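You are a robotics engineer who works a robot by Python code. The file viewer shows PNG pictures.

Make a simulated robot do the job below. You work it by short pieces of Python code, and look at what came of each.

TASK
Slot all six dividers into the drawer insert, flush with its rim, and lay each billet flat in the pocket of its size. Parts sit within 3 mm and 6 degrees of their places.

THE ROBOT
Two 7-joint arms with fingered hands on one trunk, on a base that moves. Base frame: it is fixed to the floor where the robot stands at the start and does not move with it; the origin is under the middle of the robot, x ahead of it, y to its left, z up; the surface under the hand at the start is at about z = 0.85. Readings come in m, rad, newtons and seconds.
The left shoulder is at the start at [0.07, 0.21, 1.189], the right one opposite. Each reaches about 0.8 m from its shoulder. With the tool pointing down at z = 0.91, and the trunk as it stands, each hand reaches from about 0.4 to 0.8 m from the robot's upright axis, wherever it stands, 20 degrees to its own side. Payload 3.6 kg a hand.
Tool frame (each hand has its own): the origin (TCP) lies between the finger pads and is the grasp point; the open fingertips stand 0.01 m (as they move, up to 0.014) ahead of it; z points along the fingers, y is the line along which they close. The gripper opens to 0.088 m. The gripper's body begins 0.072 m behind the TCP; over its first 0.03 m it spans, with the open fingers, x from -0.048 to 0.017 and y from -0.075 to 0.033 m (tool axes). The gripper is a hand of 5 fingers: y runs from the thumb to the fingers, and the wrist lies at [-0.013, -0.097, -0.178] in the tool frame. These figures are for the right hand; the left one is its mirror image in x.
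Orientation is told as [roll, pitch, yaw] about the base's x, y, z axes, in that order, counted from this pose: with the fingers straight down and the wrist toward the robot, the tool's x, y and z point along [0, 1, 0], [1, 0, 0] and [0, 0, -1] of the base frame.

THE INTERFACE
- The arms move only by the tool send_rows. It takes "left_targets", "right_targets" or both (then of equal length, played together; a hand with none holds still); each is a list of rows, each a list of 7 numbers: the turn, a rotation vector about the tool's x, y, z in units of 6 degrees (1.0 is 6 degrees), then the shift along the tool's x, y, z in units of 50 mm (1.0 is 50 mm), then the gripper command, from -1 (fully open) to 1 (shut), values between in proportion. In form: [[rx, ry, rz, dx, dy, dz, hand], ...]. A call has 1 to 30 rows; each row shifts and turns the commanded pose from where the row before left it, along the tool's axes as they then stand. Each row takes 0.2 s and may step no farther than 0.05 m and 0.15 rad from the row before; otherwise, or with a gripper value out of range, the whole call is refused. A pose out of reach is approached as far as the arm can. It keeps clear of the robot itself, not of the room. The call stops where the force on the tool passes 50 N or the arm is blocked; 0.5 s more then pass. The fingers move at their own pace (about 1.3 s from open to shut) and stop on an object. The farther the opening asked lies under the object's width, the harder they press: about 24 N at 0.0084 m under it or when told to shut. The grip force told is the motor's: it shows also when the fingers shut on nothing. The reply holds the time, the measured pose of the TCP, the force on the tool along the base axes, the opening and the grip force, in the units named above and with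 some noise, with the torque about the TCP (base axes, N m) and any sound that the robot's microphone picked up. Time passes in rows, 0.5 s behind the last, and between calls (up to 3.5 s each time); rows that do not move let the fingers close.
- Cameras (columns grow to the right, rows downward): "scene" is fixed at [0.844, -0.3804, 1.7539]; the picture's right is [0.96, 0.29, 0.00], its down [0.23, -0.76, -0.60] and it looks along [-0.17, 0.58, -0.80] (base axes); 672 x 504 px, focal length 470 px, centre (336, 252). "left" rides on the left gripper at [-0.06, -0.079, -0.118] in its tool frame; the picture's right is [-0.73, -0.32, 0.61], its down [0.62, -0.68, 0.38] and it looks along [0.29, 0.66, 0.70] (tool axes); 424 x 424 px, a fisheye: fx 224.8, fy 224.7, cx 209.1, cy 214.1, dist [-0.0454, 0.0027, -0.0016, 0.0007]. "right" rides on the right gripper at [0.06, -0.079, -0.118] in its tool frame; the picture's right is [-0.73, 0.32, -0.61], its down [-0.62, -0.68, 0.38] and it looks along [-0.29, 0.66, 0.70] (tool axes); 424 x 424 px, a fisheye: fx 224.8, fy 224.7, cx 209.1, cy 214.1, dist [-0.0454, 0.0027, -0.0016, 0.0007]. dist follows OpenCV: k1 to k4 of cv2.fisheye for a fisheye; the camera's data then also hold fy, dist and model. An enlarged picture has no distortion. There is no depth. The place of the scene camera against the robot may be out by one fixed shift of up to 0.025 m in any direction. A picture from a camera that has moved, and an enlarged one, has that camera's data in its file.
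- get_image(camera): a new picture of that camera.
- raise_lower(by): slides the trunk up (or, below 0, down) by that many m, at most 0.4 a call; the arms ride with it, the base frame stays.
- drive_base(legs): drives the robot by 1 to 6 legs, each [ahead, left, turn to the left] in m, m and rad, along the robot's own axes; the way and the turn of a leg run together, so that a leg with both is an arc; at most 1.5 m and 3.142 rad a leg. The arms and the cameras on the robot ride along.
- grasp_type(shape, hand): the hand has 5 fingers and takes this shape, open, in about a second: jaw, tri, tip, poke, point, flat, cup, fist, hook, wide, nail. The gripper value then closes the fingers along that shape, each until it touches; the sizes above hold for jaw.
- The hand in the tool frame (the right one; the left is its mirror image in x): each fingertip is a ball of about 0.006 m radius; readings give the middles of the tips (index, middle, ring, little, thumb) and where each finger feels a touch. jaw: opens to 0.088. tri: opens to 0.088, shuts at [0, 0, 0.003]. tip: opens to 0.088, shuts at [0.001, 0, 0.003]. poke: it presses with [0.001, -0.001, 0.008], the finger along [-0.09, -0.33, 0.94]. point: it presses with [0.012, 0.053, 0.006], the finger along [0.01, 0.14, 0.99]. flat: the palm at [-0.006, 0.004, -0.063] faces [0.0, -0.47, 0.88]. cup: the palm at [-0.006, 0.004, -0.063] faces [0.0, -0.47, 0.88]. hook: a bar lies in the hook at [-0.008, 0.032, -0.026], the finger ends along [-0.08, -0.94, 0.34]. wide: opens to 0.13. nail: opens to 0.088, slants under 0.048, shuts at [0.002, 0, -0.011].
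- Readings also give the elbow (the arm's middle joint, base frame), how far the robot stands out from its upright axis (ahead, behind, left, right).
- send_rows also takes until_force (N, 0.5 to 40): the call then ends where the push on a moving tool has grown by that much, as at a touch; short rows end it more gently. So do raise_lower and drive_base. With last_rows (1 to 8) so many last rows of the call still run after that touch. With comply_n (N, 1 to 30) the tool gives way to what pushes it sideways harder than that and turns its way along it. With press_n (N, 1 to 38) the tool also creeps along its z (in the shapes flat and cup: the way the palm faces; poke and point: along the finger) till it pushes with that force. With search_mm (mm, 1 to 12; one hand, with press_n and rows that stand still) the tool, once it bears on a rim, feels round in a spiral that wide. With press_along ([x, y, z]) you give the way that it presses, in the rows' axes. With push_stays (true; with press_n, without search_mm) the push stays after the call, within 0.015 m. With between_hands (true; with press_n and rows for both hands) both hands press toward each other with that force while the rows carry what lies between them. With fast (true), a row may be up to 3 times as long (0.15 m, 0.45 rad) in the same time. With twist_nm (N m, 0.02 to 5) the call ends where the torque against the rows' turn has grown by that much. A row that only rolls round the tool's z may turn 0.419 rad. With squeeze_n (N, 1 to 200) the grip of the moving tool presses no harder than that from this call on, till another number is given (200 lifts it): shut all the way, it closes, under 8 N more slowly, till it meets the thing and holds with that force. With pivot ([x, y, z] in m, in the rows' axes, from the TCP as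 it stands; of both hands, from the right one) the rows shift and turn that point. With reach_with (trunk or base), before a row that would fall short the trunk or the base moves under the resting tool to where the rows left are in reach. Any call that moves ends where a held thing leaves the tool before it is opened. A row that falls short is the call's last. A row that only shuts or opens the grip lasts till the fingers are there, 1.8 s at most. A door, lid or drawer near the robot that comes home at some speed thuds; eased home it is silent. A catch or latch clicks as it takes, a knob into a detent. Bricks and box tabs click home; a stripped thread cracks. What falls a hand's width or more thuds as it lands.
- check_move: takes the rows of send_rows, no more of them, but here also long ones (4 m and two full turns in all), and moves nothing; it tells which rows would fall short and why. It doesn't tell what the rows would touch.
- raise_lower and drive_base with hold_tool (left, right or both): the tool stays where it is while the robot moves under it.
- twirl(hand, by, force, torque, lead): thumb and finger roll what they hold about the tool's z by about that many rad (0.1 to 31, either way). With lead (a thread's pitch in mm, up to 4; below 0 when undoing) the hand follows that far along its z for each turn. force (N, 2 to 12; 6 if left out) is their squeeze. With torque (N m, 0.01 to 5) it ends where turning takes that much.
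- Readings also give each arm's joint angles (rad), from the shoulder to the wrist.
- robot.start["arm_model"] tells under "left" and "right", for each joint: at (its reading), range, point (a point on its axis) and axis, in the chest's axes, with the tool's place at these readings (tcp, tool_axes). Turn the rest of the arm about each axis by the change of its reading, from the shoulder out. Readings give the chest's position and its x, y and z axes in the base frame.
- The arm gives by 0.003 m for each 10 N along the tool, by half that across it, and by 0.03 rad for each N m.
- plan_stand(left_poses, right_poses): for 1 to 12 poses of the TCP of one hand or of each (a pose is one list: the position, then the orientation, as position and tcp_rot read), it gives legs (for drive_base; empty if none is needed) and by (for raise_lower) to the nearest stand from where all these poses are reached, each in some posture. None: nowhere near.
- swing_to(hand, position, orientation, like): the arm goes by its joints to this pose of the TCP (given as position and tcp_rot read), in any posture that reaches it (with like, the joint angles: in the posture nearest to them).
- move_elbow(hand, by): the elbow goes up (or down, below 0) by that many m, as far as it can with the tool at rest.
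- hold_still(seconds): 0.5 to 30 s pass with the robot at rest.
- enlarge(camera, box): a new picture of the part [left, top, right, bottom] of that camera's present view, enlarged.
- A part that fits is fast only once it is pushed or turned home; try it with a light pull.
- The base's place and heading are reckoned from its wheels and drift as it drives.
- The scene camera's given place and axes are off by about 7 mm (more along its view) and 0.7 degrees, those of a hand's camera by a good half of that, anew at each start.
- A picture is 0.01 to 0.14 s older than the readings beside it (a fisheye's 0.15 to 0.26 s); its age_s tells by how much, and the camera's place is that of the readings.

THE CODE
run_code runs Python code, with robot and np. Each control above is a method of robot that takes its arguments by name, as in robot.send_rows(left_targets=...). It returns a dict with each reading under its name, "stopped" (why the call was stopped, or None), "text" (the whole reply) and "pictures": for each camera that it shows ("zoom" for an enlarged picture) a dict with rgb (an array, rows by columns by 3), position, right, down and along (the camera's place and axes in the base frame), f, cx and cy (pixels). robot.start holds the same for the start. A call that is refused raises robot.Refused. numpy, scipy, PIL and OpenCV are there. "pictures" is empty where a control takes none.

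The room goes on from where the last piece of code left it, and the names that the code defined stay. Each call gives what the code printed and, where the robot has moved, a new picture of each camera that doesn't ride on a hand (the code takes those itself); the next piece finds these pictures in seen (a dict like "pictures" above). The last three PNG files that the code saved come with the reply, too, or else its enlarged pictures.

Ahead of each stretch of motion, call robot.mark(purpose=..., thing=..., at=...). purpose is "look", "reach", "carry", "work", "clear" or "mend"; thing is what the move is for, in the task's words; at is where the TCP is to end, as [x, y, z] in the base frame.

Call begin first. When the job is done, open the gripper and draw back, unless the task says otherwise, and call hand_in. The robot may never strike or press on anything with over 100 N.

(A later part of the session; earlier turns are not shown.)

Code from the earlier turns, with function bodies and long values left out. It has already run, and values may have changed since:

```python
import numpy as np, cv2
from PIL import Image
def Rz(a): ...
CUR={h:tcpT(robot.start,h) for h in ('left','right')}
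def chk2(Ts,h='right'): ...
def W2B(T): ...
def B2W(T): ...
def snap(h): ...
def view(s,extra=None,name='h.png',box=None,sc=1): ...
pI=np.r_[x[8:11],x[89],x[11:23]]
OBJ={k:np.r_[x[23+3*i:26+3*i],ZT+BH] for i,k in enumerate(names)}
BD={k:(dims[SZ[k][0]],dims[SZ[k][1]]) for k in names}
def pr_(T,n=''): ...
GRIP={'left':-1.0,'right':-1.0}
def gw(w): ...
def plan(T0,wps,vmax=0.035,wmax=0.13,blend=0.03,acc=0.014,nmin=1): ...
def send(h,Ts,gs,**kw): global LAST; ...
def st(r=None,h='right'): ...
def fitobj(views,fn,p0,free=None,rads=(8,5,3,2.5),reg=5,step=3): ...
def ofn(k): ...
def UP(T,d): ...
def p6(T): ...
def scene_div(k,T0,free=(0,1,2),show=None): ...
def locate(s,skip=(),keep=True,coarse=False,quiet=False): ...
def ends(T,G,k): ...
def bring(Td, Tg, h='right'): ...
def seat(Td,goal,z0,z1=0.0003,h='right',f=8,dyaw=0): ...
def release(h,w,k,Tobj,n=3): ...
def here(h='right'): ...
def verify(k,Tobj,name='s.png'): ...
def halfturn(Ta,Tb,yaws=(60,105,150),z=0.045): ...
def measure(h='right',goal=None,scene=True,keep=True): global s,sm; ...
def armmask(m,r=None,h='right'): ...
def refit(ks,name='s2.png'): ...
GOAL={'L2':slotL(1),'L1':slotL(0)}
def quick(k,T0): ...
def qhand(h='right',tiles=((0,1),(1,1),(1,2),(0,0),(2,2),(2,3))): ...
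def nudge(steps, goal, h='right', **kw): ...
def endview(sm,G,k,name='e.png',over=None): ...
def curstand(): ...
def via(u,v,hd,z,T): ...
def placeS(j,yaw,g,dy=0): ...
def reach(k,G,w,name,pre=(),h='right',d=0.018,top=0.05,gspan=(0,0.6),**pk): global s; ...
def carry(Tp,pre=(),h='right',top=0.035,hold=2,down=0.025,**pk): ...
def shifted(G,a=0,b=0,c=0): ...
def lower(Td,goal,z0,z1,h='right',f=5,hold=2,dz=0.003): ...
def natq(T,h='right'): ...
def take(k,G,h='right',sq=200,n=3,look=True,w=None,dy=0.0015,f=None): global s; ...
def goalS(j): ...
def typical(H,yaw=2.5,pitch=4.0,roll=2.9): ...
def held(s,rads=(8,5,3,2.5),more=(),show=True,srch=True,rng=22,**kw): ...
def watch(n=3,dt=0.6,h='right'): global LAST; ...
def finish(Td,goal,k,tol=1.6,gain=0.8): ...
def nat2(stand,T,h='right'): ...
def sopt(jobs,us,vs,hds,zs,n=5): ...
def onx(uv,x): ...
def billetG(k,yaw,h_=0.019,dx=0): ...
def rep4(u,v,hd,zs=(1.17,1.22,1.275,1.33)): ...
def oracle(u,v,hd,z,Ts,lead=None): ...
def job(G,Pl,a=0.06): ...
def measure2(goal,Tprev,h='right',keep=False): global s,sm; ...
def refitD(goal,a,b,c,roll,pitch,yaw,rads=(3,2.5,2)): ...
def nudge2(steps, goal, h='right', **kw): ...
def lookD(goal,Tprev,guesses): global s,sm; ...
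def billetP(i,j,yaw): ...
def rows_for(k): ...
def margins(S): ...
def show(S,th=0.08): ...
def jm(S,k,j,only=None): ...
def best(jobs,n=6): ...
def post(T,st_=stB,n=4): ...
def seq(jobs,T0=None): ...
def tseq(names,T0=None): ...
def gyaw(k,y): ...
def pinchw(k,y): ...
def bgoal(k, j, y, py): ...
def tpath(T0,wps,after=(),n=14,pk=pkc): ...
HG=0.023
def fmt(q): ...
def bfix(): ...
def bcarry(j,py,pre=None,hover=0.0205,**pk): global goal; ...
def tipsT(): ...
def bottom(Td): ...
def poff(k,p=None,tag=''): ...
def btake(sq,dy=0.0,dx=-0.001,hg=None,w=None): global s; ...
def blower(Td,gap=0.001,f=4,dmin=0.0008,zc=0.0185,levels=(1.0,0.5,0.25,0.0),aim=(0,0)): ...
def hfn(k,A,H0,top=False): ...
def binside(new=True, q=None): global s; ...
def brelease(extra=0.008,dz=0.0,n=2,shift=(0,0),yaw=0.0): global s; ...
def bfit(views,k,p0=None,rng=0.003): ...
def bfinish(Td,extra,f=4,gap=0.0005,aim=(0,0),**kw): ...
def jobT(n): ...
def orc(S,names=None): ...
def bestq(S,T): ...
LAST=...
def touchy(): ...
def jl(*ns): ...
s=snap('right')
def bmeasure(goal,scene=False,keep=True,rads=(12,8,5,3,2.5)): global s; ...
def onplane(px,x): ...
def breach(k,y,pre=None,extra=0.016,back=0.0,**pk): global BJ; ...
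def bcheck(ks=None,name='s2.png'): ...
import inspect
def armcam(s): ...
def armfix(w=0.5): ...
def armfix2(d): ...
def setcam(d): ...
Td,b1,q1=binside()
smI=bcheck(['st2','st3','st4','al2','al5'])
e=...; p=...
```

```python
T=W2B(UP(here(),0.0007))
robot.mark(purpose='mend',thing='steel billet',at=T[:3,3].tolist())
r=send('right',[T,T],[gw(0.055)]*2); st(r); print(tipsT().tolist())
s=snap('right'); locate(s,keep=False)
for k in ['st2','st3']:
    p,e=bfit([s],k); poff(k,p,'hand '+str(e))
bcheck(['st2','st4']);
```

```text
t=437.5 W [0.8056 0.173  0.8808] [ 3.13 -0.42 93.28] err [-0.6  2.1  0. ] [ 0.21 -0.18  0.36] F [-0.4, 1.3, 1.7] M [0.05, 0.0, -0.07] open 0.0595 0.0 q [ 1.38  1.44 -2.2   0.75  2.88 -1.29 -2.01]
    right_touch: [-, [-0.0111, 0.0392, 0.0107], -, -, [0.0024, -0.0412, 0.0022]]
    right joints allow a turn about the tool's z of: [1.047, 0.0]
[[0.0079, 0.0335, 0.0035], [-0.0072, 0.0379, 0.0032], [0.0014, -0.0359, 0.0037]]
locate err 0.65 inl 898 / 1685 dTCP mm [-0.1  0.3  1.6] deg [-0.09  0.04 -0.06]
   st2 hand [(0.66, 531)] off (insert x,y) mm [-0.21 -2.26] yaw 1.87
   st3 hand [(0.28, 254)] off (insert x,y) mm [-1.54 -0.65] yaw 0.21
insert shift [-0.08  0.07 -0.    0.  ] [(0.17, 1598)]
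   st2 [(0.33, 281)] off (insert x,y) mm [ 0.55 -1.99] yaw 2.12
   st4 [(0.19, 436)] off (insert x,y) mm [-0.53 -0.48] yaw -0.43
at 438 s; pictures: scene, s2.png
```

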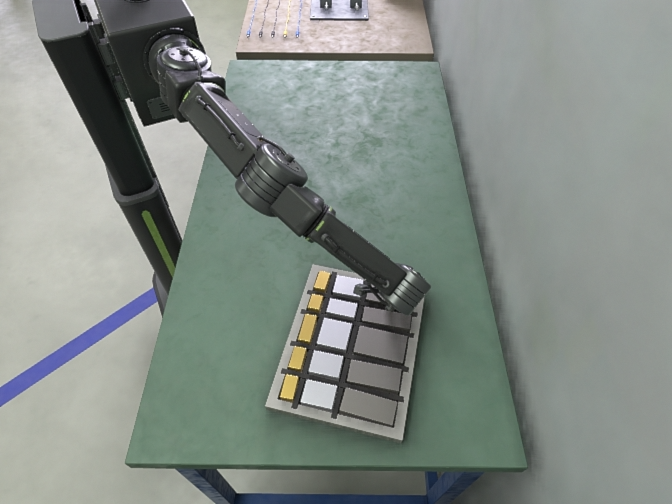

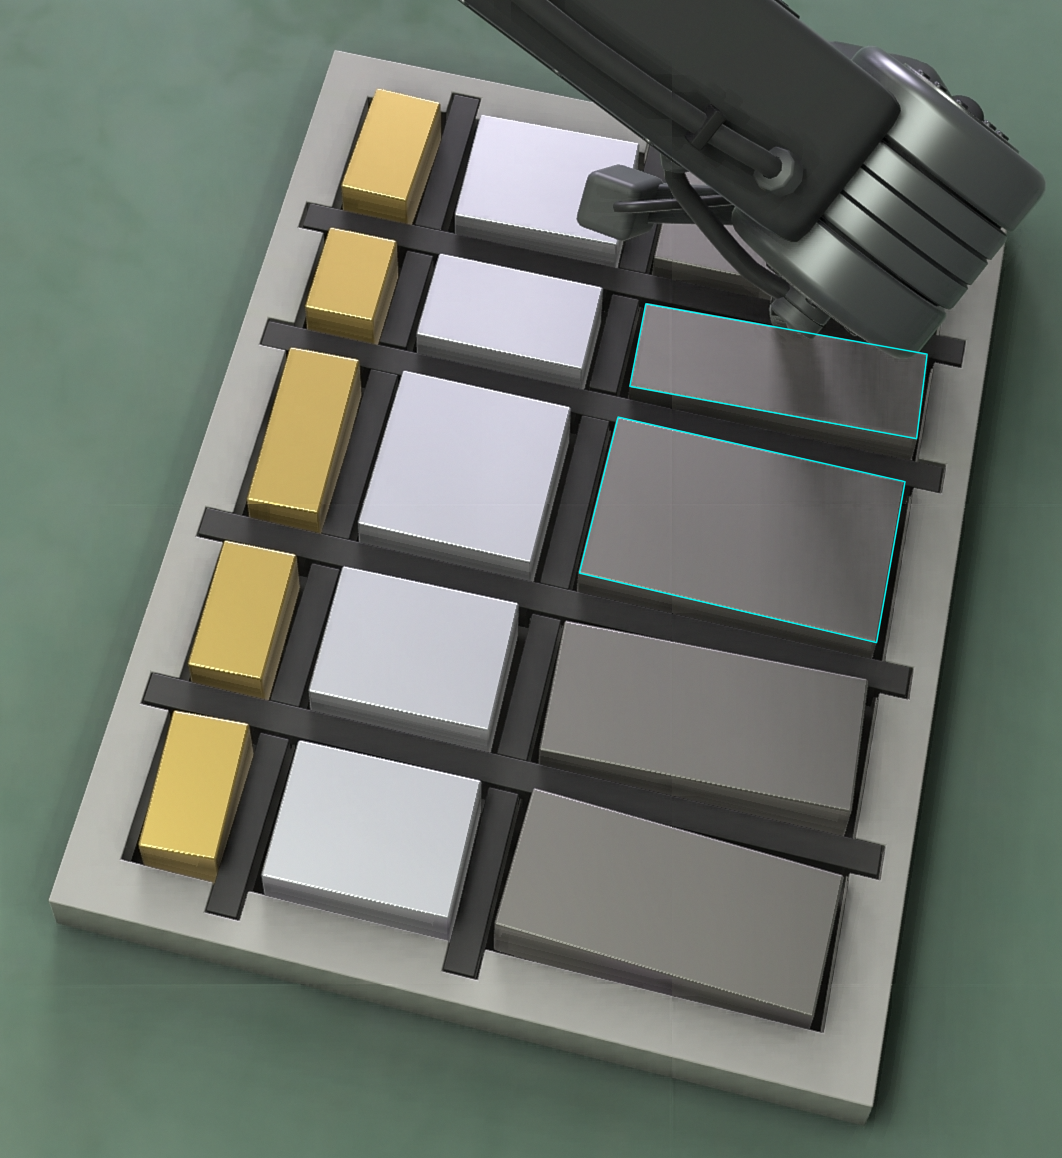

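```python
H=here(); T1=UP(H,0.007); T1[:2,3]+=Rz(pI[2])[:2,:2]@np.array([0,0.0028])
T2=UP(T1,0.06)
Tf=T2.copy(); Tf[:3,:3]=Rz(np.radians(-38))@billetG('st3',gyaw('st3',93),HG)[:3,:3]; Tf[:3,3]=[0.64,0.40,1.02]
pr_(H,'here'); pr_(Tf,'final')
Ts=plan(CUR['right'],[W2B(T) for T in (T2,Tf)],vmax=0.035,wmax=0.1,acc=0.010,blend=0.03)
Ts=[W2B(T1)]+Ts; print(len(Ts), chk2(Ts))
for T in Ts[:6]: pr_(B2W(T),'')
```

```text
here [0.8062 0.1709 0.8808] [ 3.32 -0.22 92.91]
final [0.64 0.4  1.02] [ 0.   0.  55.2]
15 every row is in reach
 [0.806  0.1737 0.8878] [ 3.32 -0.22 92.91]
 [0.8061 0.1711 0.8865] [ 3.32 -0.22 92.91]
 [0.8061 0.1718 0.9018] [ 3.32 -0.22 92.91]
 [0.8055 0.1735 0.926 ] [ 3.31 -0.22 92.79]
 [0.7972 0.1856 0.9486] [ 3.15 -0.16 90.91]
 [0.7797 0.2095 0.9592] [ 2.82 -0.04 86.95]
at 438 s; pictures: scene
```

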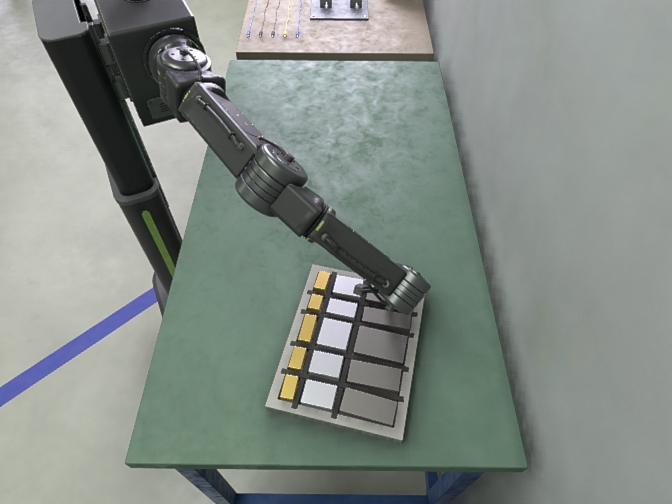

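```python
T1=UP(H,0.005); T1[:2,3]+=Rz(pI[2])[:2,:2]@np.array([0,0.0028]); T2=UP(T1,0.065)
Ts=[W2B(T1)]+plan(W2B(T1),[W2B(T) for T in (T2,Tf)],vmax=0.035,wmax=0.1,acc=0.011,blend=0.03)
t=chk2(Ts); print(t)
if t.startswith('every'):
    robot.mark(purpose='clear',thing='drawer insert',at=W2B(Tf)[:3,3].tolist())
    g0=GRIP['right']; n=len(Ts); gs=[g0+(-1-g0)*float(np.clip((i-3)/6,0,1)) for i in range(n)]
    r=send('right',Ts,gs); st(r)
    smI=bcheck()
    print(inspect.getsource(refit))
```

```text
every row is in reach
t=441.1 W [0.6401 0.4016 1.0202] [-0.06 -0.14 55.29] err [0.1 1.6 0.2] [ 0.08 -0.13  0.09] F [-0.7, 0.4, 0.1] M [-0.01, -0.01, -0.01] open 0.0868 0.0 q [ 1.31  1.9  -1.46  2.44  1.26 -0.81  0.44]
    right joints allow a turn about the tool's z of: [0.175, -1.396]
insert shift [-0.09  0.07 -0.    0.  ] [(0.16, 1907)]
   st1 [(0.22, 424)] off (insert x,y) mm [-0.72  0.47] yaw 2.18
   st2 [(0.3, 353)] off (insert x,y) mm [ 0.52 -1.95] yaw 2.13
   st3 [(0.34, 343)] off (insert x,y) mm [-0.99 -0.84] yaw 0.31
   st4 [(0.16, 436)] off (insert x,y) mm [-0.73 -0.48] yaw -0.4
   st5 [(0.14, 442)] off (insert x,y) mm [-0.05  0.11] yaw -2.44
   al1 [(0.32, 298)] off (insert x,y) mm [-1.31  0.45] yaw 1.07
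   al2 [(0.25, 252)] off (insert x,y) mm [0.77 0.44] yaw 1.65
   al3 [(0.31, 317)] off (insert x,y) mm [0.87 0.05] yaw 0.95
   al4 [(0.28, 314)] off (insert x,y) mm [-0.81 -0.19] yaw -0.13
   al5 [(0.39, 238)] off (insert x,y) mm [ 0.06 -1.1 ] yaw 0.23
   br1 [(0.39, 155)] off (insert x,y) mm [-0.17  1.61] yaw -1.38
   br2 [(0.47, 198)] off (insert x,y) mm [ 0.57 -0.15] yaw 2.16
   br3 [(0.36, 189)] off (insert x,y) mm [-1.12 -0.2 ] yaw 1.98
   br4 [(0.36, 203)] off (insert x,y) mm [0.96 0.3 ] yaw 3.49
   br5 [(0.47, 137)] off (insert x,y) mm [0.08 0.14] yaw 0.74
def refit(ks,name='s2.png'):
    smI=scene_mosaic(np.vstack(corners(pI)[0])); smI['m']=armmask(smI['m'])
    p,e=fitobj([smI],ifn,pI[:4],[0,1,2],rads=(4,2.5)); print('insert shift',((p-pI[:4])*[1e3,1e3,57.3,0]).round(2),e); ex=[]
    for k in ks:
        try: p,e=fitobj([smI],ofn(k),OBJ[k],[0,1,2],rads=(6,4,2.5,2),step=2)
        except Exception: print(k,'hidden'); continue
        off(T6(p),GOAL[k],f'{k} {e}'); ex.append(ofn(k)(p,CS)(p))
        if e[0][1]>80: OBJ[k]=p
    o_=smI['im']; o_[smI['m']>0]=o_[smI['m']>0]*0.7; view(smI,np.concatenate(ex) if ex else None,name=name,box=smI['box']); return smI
at 441 s; pictures: scene, s2.png
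```

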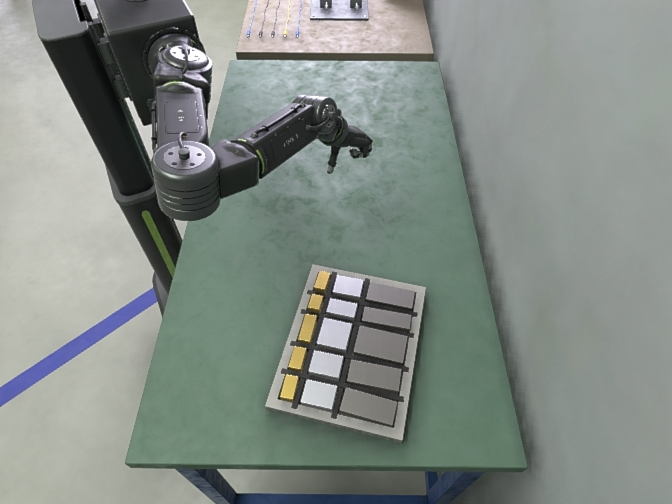

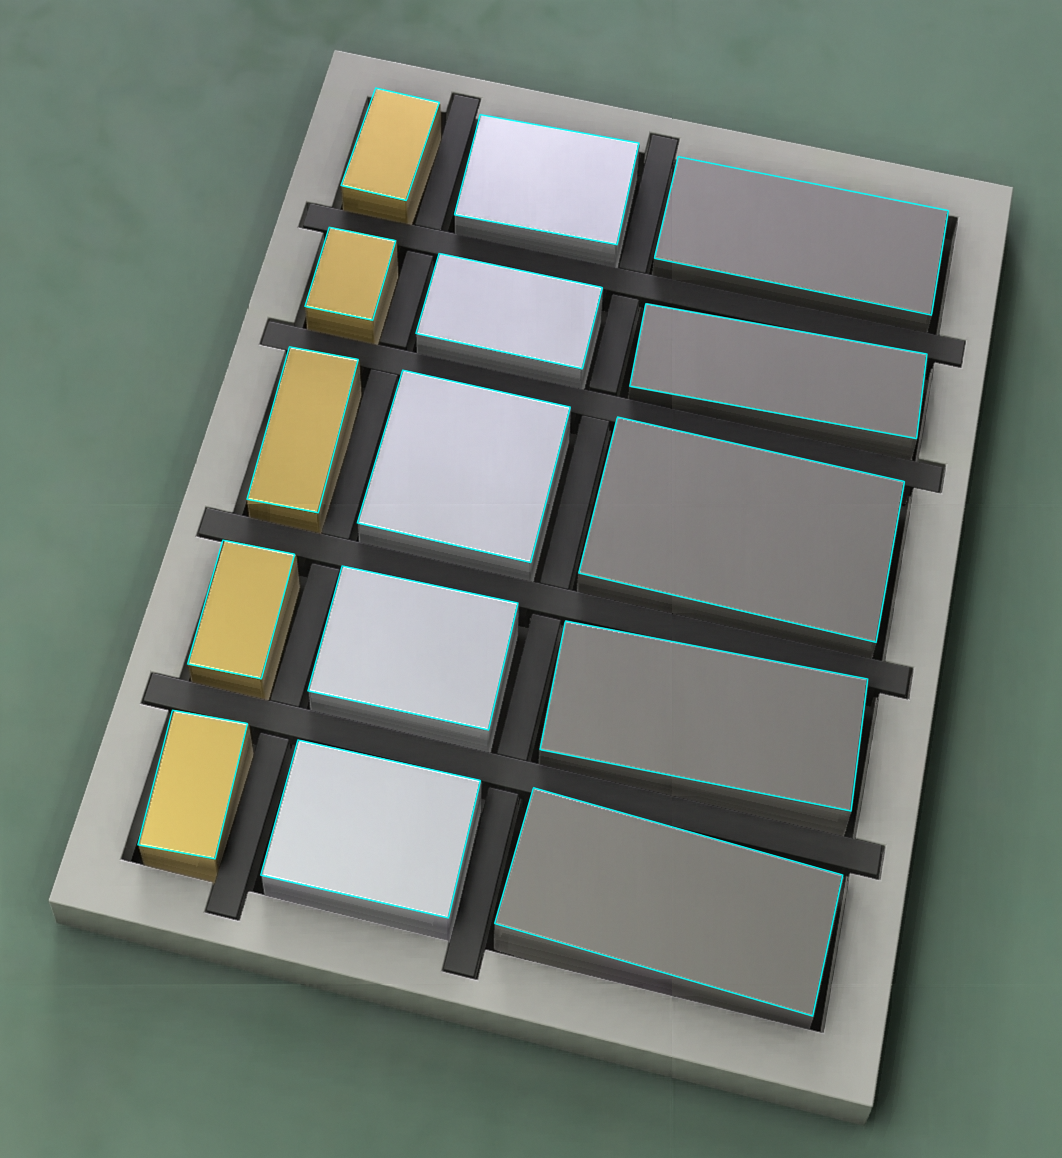

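```python
smI=refit(['L1','L2','S1','S2','S3','S4'])
for k in BD:
    p,e=fitobj([smI],ofn(k),OBJ[k],[0,1,2,3],rads=(3,2.5,2),step=2); print(k,'dz mm',round((p[3]-p6(GOAL[k])[3])*1e3,1),e)
z=robot.enlarge(camera='scene',box=[255,255,440,445])['pictures']['zoom']['rgb']; Image.fromarray(z).resize((z.shape[1]*2,z.shape[0]*2),Image.BICUBIC).save('fin.png')
```

```text
insert shift [-0.09  0.07 -0.    0.  ] [(0.16, 1911)]
L1 [(0.3, 746)] mm [-0.02  0.39  0.  ] deg [ 0.    0.   -0.14]
L2 [(0.35, 741)] mm [-0.02  0.54  0.  ] deg [ 0.    0.   -0.12]
S1 [(0.4, 623)] mm [0.71 0.64 0.  ] deg [0.   0.   0.04]
S2 [(0.32, 465)] mm [ 0.7  -0.58  0.  ] deg [0.  0.  0.1]
S3 [(0.39, 621)] mm [0.77 0.58 0.  ] deg [0.   0.   0.08]
S4 [(0.38, 663)] mm [0.62 0.58 0.  ] deg [0.   0.   0.08]
st1 dz mm 3.0 [(0.13, 426)]
st2 dz mm 3.5 [(0.14, 355)]
st3 dz mm -0.6 [(0.38, 346)]
st4 dz mm 2.3 [(0.15, 436)]
st5 dz mm 2.9 [(0.15, 444)]
al1 dz mm -1.6 [(0.33, 298)]
al2 dz mm -2.0 [(0.22, 252)]
al3 dz mm -2.0 [(0.33, 316)]
al4 dz mm -1.5 [(0.28, 314)]
al5 dz mm -0.3 [(0.39, 238)]
br1 dz mm -6.4 [(0.42, 155)]
br2 dz mm -14.4 [(0.12, 187)]
br3 dz mm 0.6 [(0.3, 189)]
br4 dz mm -16.6 [(0.09, 179)]
br5 dz mm -4.4 [(0.5, 135)]
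at 441 s; pictures: s2.png, fin.png
```

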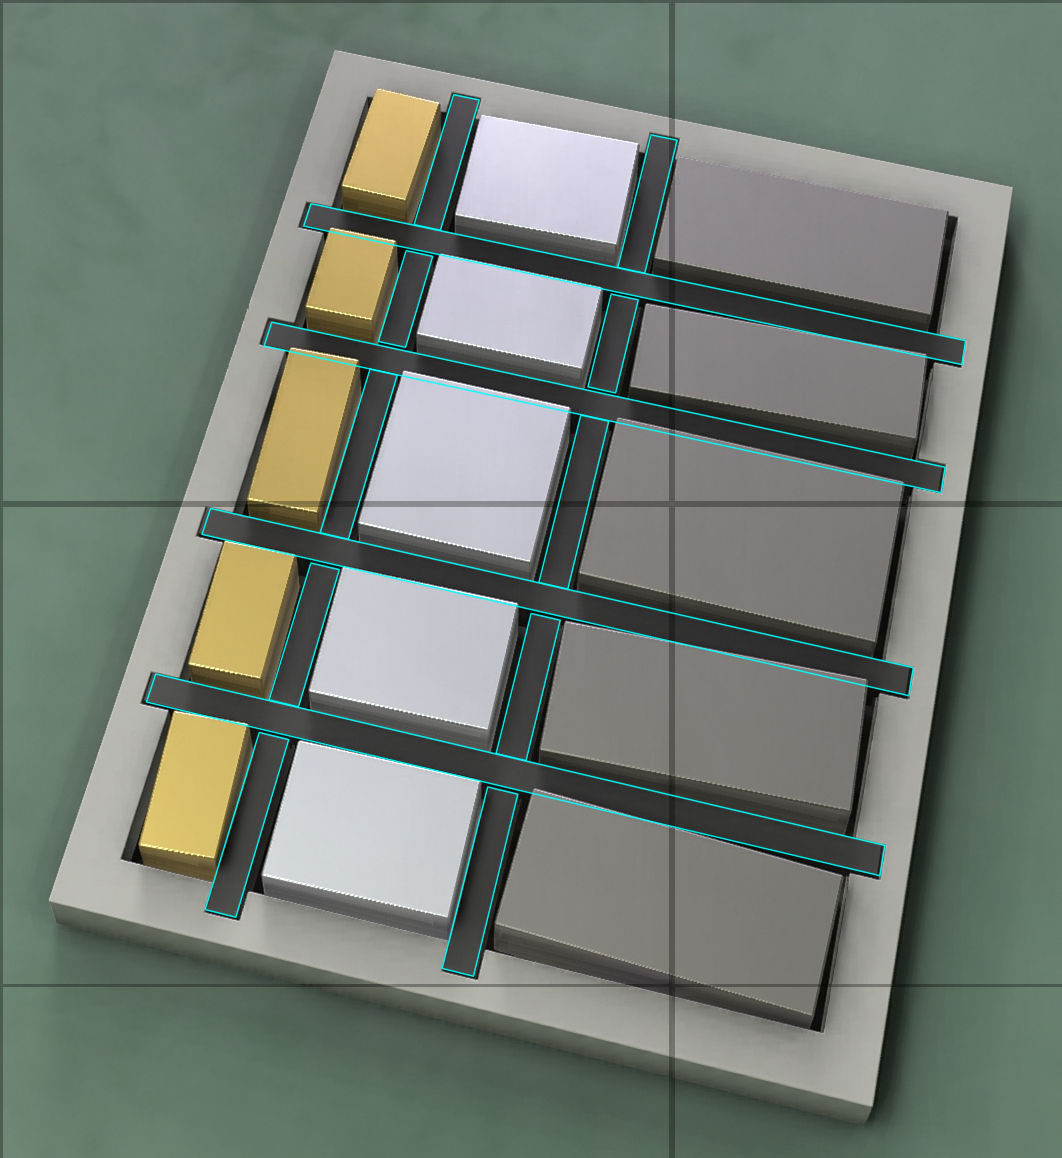

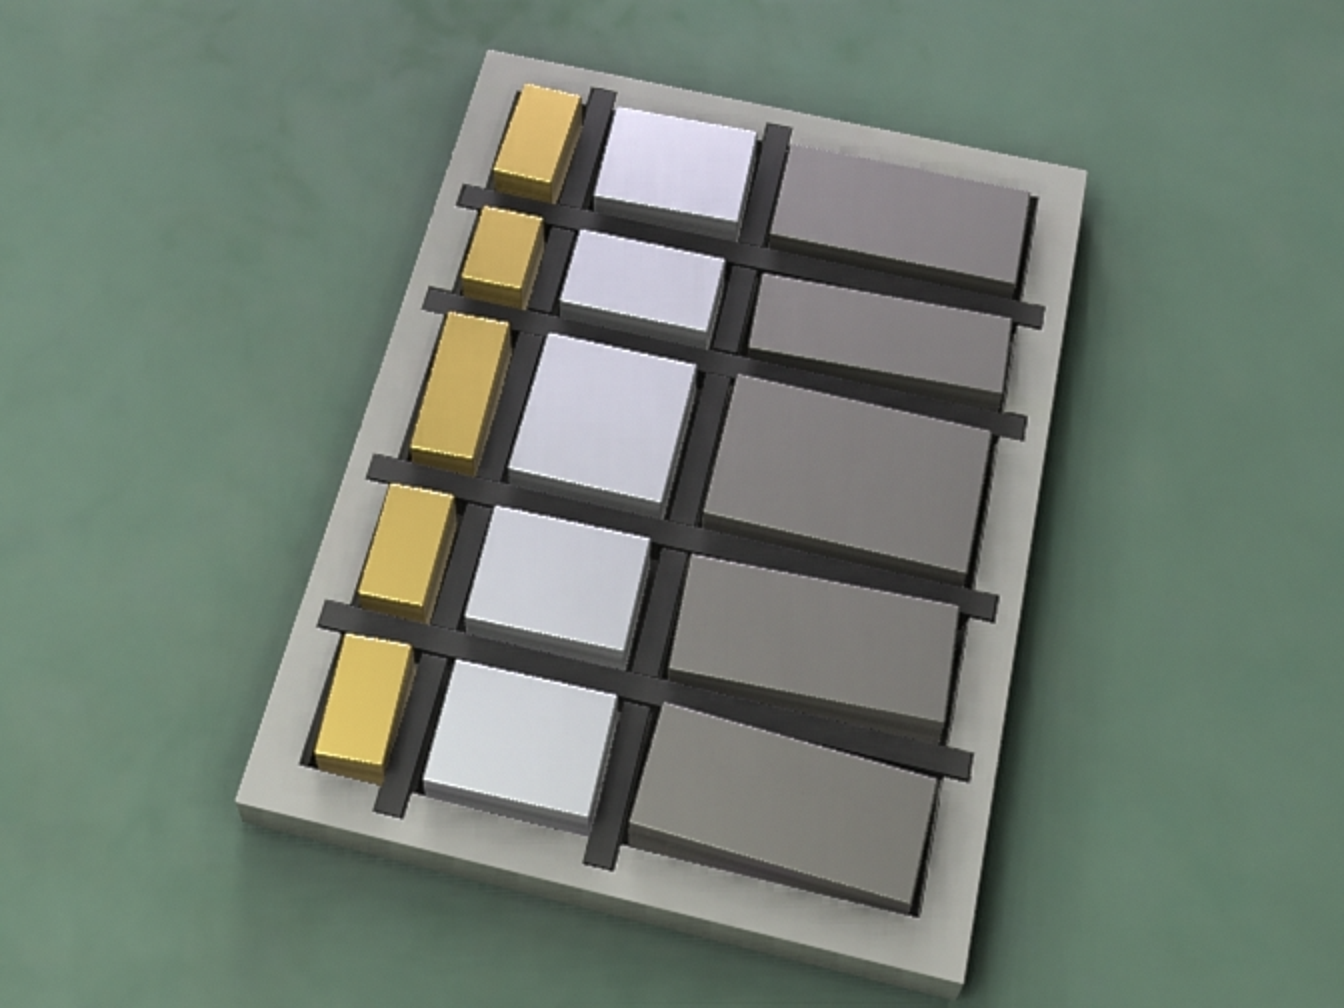

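```python
for k in ['st2','st3','st4','al2','al5','br1']:
    p,e=fitobj([smI,s],ofn(k),OBJ[k],[0,1,2,3],rads=(4,3,2.5,2),step=2); poff(k,p,'dz %.1f mm %s'%((p[3]-p6(GOAL[k])[3])*1e3,e))
print({k:LAST[k] for k in LAST if 'opening' in k or k.endswith('position')})
```

```text
st2 dz 0.8 mm [(0.24, 353), (0.39, 538)] off (insert x,y) mm [-0.26 -2.3 ] yaw 1.92
   st3 dz -0.5 mm [(0.23, 344), (0.27, 252)] off (insert x,y) mm [-1.21 -0.41] yaw 0.25
   st4 dz -0.1 mm [(0.25, 436), (0.61, 318)] off (insert x,y) mm [-0.89 -0.4 ] yaw -0.21
   al2 dz -0.7 mm [(0.24, 252), (0.37, 390)] off (insert x,y) mm [0.58 0.75] yaw 1.72
   al5 dz -0.1 mm [(0.32, 238), (0.18, 350)] off (insert x,y) mm [-0.15 -0.96] yaw 0.2
   br1 dz -0.5 mm [(0.53, 155), (0.2, 202)] off (insert x,y) mm [-0.41  1.76] yaw -1.64
{'left_position': [0.1736, 0.9309, 1.1153], 'left_opening': 0.088, 'right_position': [0.6346, 0.378, 1.0204], 'right_opening': 0.0868, 'chest position': [0.1339, 0.4057, 1.2221]}
at 441 s; pictures: none, as the robot has not moved
```

Request:
hand_in()

```text
Handed in.
```

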